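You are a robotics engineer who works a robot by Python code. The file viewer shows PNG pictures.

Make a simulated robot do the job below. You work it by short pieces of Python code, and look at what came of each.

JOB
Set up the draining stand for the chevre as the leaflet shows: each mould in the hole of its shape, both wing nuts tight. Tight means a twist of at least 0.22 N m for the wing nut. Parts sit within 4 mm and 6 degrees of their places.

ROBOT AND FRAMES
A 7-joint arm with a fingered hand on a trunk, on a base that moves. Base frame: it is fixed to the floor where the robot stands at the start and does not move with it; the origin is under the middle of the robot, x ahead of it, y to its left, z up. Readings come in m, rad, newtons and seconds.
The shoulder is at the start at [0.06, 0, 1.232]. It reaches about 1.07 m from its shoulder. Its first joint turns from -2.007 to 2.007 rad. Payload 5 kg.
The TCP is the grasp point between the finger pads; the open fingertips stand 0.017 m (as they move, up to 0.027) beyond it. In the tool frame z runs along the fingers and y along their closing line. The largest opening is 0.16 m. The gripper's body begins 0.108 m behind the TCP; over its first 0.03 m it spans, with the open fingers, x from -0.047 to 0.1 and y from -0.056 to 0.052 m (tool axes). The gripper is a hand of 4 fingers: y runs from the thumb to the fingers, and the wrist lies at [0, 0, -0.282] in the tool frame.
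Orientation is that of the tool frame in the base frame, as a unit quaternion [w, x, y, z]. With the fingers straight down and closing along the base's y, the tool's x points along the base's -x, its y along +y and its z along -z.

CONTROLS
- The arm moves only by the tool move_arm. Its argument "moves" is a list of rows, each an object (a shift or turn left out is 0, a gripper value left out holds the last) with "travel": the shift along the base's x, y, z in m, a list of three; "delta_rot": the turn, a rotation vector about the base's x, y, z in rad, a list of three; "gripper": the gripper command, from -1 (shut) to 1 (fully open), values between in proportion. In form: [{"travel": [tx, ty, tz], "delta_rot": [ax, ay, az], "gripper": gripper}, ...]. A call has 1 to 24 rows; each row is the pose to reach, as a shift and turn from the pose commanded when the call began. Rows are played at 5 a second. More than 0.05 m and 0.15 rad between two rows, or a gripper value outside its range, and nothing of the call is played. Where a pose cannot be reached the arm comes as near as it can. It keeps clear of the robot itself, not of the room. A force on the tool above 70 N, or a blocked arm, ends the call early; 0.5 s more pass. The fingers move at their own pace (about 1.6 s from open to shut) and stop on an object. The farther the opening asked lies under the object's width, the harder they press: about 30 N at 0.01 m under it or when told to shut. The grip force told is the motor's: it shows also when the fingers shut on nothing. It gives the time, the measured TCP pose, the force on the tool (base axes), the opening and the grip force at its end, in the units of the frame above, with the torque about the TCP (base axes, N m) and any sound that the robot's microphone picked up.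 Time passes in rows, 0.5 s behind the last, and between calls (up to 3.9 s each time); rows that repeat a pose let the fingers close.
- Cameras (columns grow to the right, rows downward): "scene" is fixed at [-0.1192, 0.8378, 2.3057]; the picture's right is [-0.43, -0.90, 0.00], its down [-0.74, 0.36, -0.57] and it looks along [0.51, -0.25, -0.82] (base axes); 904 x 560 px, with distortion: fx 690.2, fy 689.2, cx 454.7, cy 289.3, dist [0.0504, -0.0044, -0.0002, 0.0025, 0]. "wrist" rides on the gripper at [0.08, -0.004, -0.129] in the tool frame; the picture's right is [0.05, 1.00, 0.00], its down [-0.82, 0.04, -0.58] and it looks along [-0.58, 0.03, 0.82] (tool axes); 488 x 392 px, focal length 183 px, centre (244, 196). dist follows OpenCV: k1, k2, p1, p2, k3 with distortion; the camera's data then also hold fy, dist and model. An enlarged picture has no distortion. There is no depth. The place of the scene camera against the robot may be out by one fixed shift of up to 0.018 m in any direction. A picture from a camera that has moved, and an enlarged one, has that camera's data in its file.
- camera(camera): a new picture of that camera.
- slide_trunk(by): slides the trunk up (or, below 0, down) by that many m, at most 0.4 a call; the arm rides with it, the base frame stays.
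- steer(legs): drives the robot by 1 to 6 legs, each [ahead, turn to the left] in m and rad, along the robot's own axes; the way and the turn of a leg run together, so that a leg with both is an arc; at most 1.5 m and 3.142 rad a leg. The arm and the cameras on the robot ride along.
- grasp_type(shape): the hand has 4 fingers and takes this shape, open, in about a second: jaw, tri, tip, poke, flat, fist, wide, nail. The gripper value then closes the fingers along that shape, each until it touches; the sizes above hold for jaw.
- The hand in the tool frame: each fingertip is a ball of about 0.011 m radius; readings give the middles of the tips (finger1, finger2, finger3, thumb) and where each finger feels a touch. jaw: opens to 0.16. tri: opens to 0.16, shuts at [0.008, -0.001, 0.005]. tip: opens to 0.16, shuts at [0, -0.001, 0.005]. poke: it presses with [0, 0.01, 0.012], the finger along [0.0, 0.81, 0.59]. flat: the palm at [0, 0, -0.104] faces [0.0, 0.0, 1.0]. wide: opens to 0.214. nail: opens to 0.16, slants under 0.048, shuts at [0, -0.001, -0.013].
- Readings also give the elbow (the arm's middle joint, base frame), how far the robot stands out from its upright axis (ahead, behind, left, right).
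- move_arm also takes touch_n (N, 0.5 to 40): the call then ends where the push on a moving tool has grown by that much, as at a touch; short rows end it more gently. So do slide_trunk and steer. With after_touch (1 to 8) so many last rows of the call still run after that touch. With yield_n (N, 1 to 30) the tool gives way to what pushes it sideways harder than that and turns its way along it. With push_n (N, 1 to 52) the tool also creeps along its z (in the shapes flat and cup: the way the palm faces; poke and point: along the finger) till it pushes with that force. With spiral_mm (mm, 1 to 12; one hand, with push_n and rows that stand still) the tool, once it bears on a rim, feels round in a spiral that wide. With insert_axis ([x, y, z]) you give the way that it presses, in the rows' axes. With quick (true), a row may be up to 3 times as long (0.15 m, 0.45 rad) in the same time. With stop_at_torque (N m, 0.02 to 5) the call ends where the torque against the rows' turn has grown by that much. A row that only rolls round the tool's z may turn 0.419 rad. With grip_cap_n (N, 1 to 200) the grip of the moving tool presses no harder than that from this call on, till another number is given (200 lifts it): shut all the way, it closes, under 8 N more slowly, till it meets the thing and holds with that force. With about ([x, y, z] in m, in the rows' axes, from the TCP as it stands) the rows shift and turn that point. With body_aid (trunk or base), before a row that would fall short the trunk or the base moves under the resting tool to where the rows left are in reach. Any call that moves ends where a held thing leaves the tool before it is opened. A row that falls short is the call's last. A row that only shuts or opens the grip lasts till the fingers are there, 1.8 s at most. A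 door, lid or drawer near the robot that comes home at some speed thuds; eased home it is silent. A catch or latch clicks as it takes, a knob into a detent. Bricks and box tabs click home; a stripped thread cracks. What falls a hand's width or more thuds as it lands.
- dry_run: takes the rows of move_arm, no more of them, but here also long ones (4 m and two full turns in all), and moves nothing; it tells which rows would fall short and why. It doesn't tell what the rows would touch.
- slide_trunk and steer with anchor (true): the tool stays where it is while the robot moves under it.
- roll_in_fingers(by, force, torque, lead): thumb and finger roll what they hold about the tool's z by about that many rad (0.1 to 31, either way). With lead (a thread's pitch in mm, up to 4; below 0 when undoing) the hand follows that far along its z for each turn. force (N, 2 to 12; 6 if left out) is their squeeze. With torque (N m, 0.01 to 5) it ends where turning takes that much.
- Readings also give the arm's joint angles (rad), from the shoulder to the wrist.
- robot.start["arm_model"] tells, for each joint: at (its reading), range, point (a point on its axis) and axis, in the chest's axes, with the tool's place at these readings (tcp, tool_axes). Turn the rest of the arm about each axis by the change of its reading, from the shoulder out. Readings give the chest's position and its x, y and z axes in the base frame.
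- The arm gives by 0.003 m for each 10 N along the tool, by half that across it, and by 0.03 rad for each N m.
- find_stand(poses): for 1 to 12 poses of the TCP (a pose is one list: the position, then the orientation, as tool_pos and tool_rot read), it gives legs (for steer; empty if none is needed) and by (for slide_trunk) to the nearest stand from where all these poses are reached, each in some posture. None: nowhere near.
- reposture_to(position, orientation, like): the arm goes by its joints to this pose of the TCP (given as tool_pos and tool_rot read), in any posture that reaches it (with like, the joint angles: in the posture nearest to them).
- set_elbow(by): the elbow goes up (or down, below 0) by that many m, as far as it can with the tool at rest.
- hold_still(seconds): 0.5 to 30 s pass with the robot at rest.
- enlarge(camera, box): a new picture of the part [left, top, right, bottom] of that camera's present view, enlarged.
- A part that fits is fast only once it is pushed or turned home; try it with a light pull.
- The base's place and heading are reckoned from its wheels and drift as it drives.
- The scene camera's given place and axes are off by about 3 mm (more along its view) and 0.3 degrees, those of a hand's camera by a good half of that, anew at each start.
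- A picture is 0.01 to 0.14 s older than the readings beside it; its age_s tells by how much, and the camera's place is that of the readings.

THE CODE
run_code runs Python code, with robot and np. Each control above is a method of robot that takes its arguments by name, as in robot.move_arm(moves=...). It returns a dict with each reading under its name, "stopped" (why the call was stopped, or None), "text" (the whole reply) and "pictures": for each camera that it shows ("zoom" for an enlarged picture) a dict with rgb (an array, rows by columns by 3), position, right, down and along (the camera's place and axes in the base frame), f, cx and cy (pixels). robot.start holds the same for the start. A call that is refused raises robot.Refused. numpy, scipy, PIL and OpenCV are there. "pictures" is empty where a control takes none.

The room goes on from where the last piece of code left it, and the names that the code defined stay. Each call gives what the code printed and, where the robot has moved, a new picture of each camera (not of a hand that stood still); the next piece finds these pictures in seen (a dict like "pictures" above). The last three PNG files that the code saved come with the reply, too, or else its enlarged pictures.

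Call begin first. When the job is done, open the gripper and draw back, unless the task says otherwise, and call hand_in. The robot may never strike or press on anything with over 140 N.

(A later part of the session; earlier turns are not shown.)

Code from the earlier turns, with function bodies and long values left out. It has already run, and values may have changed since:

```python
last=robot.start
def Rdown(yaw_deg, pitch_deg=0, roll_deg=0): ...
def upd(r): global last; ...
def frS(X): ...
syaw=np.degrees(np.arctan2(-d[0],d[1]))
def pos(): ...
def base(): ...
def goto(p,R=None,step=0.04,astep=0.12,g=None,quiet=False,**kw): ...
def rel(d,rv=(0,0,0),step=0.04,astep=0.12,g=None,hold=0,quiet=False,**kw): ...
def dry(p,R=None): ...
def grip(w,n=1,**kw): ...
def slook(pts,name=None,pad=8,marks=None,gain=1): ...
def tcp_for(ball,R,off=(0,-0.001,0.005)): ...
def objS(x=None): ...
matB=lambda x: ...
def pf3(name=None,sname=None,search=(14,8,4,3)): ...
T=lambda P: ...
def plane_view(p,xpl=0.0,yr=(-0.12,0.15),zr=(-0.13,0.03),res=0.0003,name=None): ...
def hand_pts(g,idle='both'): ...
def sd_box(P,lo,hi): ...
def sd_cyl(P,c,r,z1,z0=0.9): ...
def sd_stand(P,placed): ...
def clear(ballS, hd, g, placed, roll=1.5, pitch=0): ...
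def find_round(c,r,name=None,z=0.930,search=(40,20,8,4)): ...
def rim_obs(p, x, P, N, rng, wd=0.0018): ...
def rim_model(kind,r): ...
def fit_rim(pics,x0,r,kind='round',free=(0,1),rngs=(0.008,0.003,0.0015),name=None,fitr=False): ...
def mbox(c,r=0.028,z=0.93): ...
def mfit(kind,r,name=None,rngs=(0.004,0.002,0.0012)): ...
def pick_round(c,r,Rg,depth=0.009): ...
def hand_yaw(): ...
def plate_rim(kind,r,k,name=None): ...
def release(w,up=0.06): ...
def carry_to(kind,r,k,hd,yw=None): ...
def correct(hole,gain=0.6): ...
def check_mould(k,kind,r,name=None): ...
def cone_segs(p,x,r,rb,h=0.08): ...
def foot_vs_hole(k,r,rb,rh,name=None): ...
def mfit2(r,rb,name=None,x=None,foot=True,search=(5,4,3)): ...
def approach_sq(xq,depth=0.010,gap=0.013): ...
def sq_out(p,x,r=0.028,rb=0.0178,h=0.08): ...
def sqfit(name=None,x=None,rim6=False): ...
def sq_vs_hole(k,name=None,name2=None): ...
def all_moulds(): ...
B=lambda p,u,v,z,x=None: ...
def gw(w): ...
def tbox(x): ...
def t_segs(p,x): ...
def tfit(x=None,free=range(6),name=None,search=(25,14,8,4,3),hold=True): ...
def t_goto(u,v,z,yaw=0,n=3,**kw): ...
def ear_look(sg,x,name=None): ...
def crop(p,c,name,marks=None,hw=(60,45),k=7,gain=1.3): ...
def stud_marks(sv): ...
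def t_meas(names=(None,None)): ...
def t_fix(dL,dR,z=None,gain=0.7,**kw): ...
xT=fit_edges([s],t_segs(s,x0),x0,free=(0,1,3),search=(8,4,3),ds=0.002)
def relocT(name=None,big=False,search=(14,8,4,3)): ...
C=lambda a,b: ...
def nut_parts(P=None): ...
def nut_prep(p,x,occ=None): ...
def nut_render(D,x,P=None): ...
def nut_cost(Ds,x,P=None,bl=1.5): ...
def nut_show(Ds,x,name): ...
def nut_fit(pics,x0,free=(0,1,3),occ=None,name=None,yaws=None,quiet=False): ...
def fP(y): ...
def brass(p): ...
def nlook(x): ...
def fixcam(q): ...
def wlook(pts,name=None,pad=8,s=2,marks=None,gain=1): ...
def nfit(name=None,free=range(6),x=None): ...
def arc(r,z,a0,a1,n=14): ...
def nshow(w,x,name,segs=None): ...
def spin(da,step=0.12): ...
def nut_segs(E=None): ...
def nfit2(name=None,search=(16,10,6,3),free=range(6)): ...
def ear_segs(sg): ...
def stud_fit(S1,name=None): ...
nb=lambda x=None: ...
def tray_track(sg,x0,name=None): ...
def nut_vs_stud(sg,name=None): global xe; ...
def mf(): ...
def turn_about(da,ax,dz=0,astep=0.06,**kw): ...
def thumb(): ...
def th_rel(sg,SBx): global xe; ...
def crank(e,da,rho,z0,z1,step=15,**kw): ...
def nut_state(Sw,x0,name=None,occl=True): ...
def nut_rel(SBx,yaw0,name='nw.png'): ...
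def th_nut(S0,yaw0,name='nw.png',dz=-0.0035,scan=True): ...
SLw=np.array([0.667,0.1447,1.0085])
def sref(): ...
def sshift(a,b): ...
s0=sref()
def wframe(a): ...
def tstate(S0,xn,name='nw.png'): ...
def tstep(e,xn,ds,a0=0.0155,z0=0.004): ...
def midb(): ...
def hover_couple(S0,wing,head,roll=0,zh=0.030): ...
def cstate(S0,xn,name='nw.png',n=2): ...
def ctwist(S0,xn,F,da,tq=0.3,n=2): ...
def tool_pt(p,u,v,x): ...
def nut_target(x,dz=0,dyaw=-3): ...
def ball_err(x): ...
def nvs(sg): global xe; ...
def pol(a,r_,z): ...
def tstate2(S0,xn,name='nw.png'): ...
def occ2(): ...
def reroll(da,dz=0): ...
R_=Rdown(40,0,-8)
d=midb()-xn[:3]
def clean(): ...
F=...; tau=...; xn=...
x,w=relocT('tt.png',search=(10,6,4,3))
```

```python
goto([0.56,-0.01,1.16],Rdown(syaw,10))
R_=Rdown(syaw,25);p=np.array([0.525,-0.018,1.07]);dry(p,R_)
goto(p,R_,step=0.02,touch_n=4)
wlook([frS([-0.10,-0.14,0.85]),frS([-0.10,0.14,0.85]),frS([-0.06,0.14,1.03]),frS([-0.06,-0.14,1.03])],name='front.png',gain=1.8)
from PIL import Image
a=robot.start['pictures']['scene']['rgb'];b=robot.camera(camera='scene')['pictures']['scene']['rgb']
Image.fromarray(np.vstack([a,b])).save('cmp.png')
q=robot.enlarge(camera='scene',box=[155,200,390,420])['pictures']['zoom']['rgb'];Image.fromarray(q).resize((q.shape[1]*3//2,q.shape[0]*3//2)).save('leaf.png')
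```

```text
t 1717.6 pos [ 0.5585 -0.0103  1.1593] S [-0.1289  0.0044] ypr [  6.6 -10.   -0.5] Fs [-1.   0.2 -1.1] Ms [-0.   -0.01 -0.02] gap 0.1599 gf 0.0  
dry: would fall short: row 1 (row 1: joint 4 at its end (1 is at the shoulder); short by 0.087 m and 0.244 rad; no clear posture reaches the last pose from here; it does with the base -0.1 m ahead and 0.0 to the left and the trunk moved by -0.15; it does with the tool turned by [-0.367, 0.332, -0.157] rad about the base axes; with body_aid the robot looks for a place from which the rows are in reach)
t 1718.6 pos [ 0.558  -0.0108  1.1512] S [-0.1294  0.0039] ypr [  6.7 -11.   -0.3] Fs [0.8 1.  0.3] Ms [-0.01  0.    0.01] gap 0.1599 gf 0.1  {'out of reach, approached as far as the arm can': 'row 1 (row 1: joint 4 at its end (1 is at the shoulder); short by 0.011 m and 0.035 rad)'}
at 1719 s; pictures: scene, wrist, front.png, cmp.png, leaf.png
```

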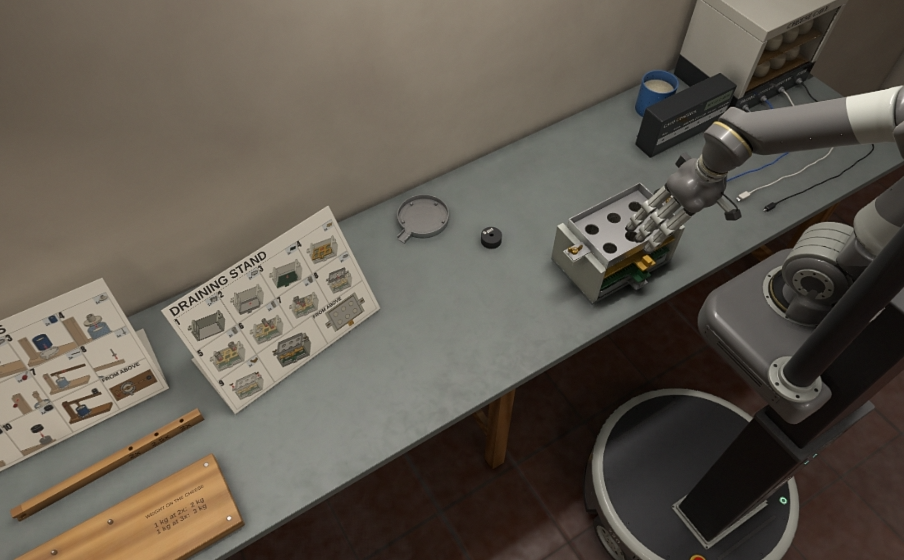

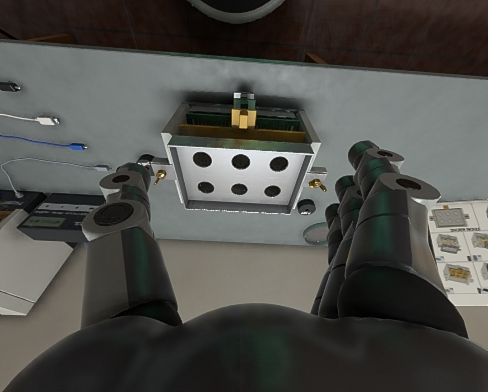

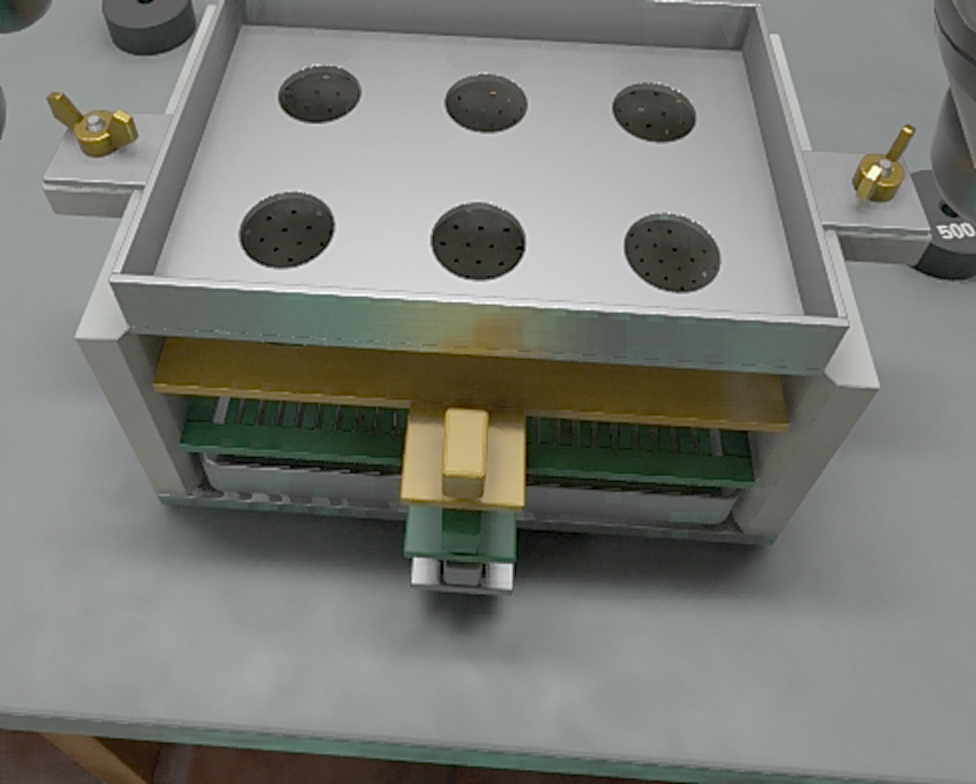

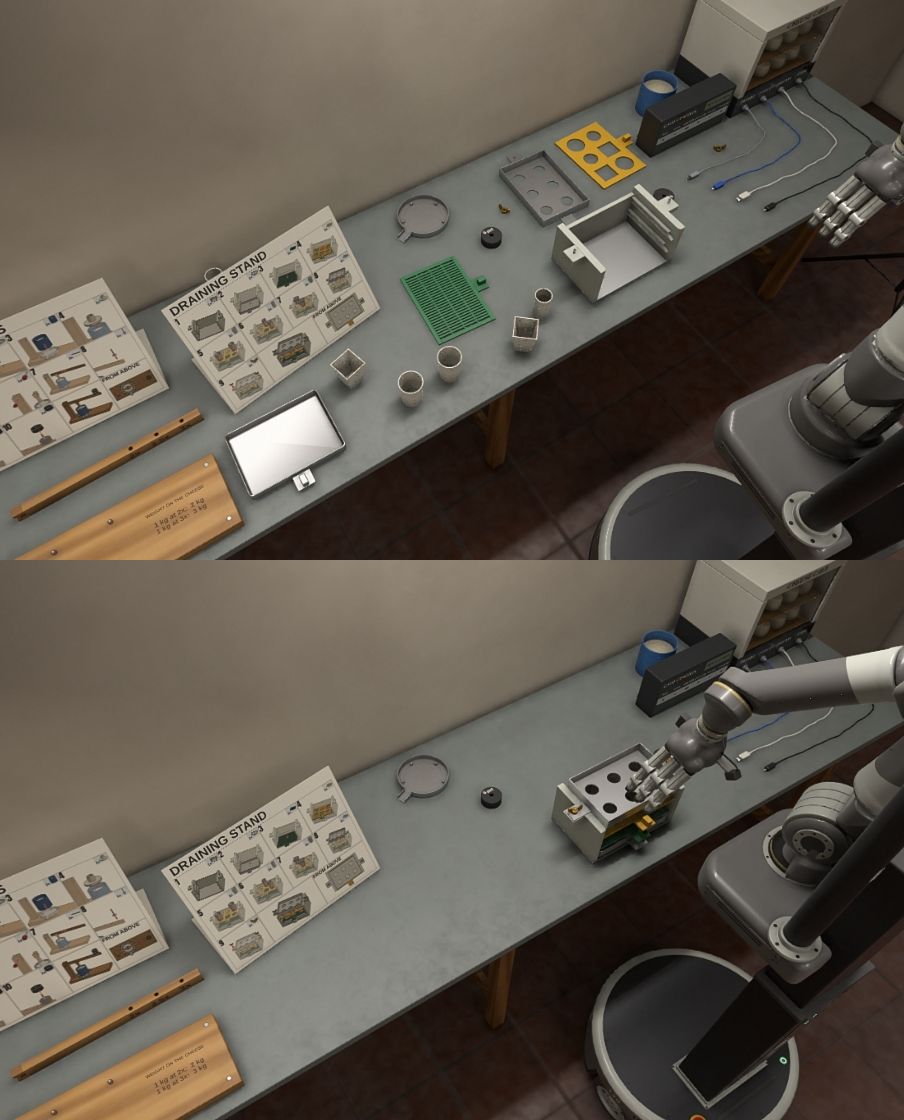

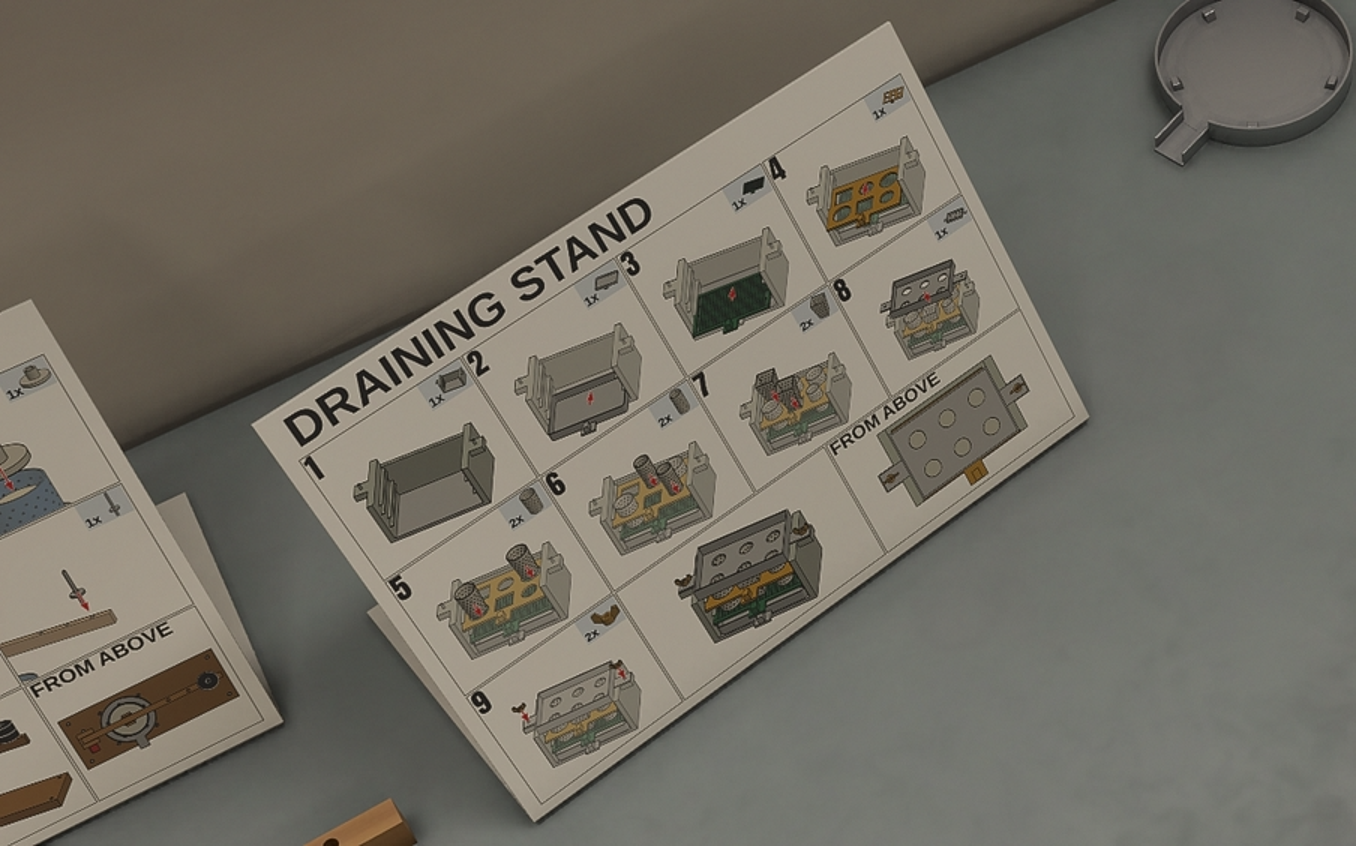

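```python
goto([0.60,-0.05,1.22],Rdown(syaw))
r=upd(robot.steer(legs=[[-0.16,0]]));print(r['stopped'],base(),pos(),last['finger_gap'])
upd(robot.hold_still(seconds=2))
print(sshift(s0,sref()))
slook([frS([-0.13,-0.17,0.85]),frS([-0.13,0.17,0.85]),frS([0.08,0.17,1.02]),frS([0.08,-0.17,1.02])],name='s_all.png',gain=1.3);None
```

```text
t 1719.6 pos [ 0.5998 -0.0517  1.2208] S [-0.0923 -0.0413] ypr [ 6.1 -0.1  0.1] Fs [-0.6 -0.1 -0.2] Ms [-0.05 -0.01 -0.02] gap 0.1599 gf 0.0  
None [ 0.0657 -0.1384  6.5714] [ 0.4442 -0.0731  1.2198] 0.1599
[(1.2, 0.8), (0.0, 0.0), None]
at 1723 s; pictures: scene, wrist, s_all.png
```

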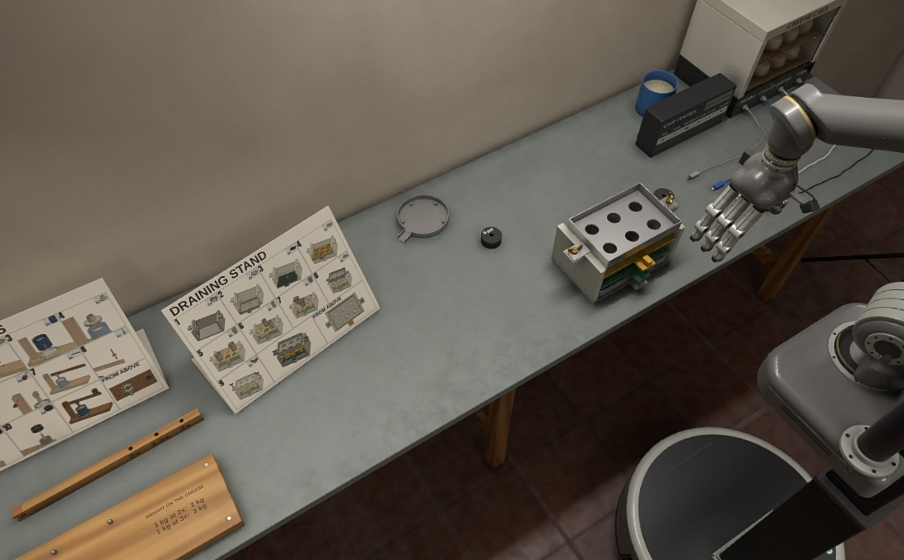

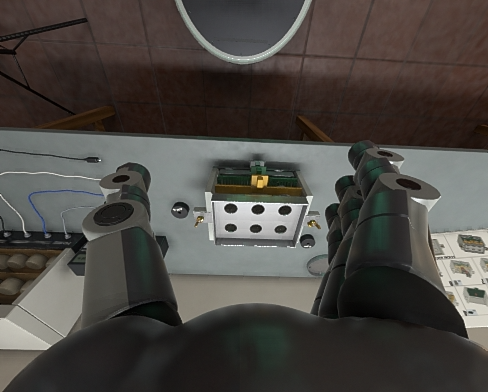

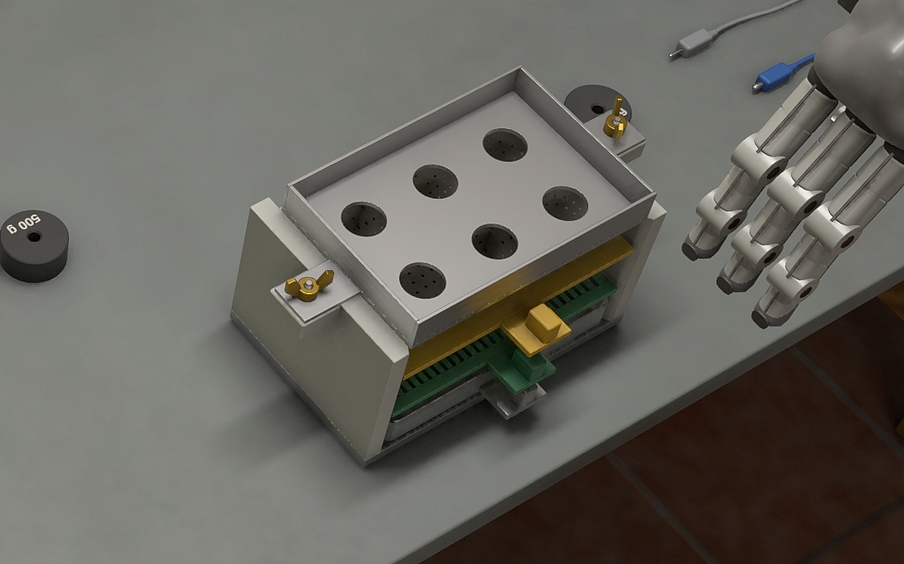

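Request:
hand_in()

```text
Handed in.
```

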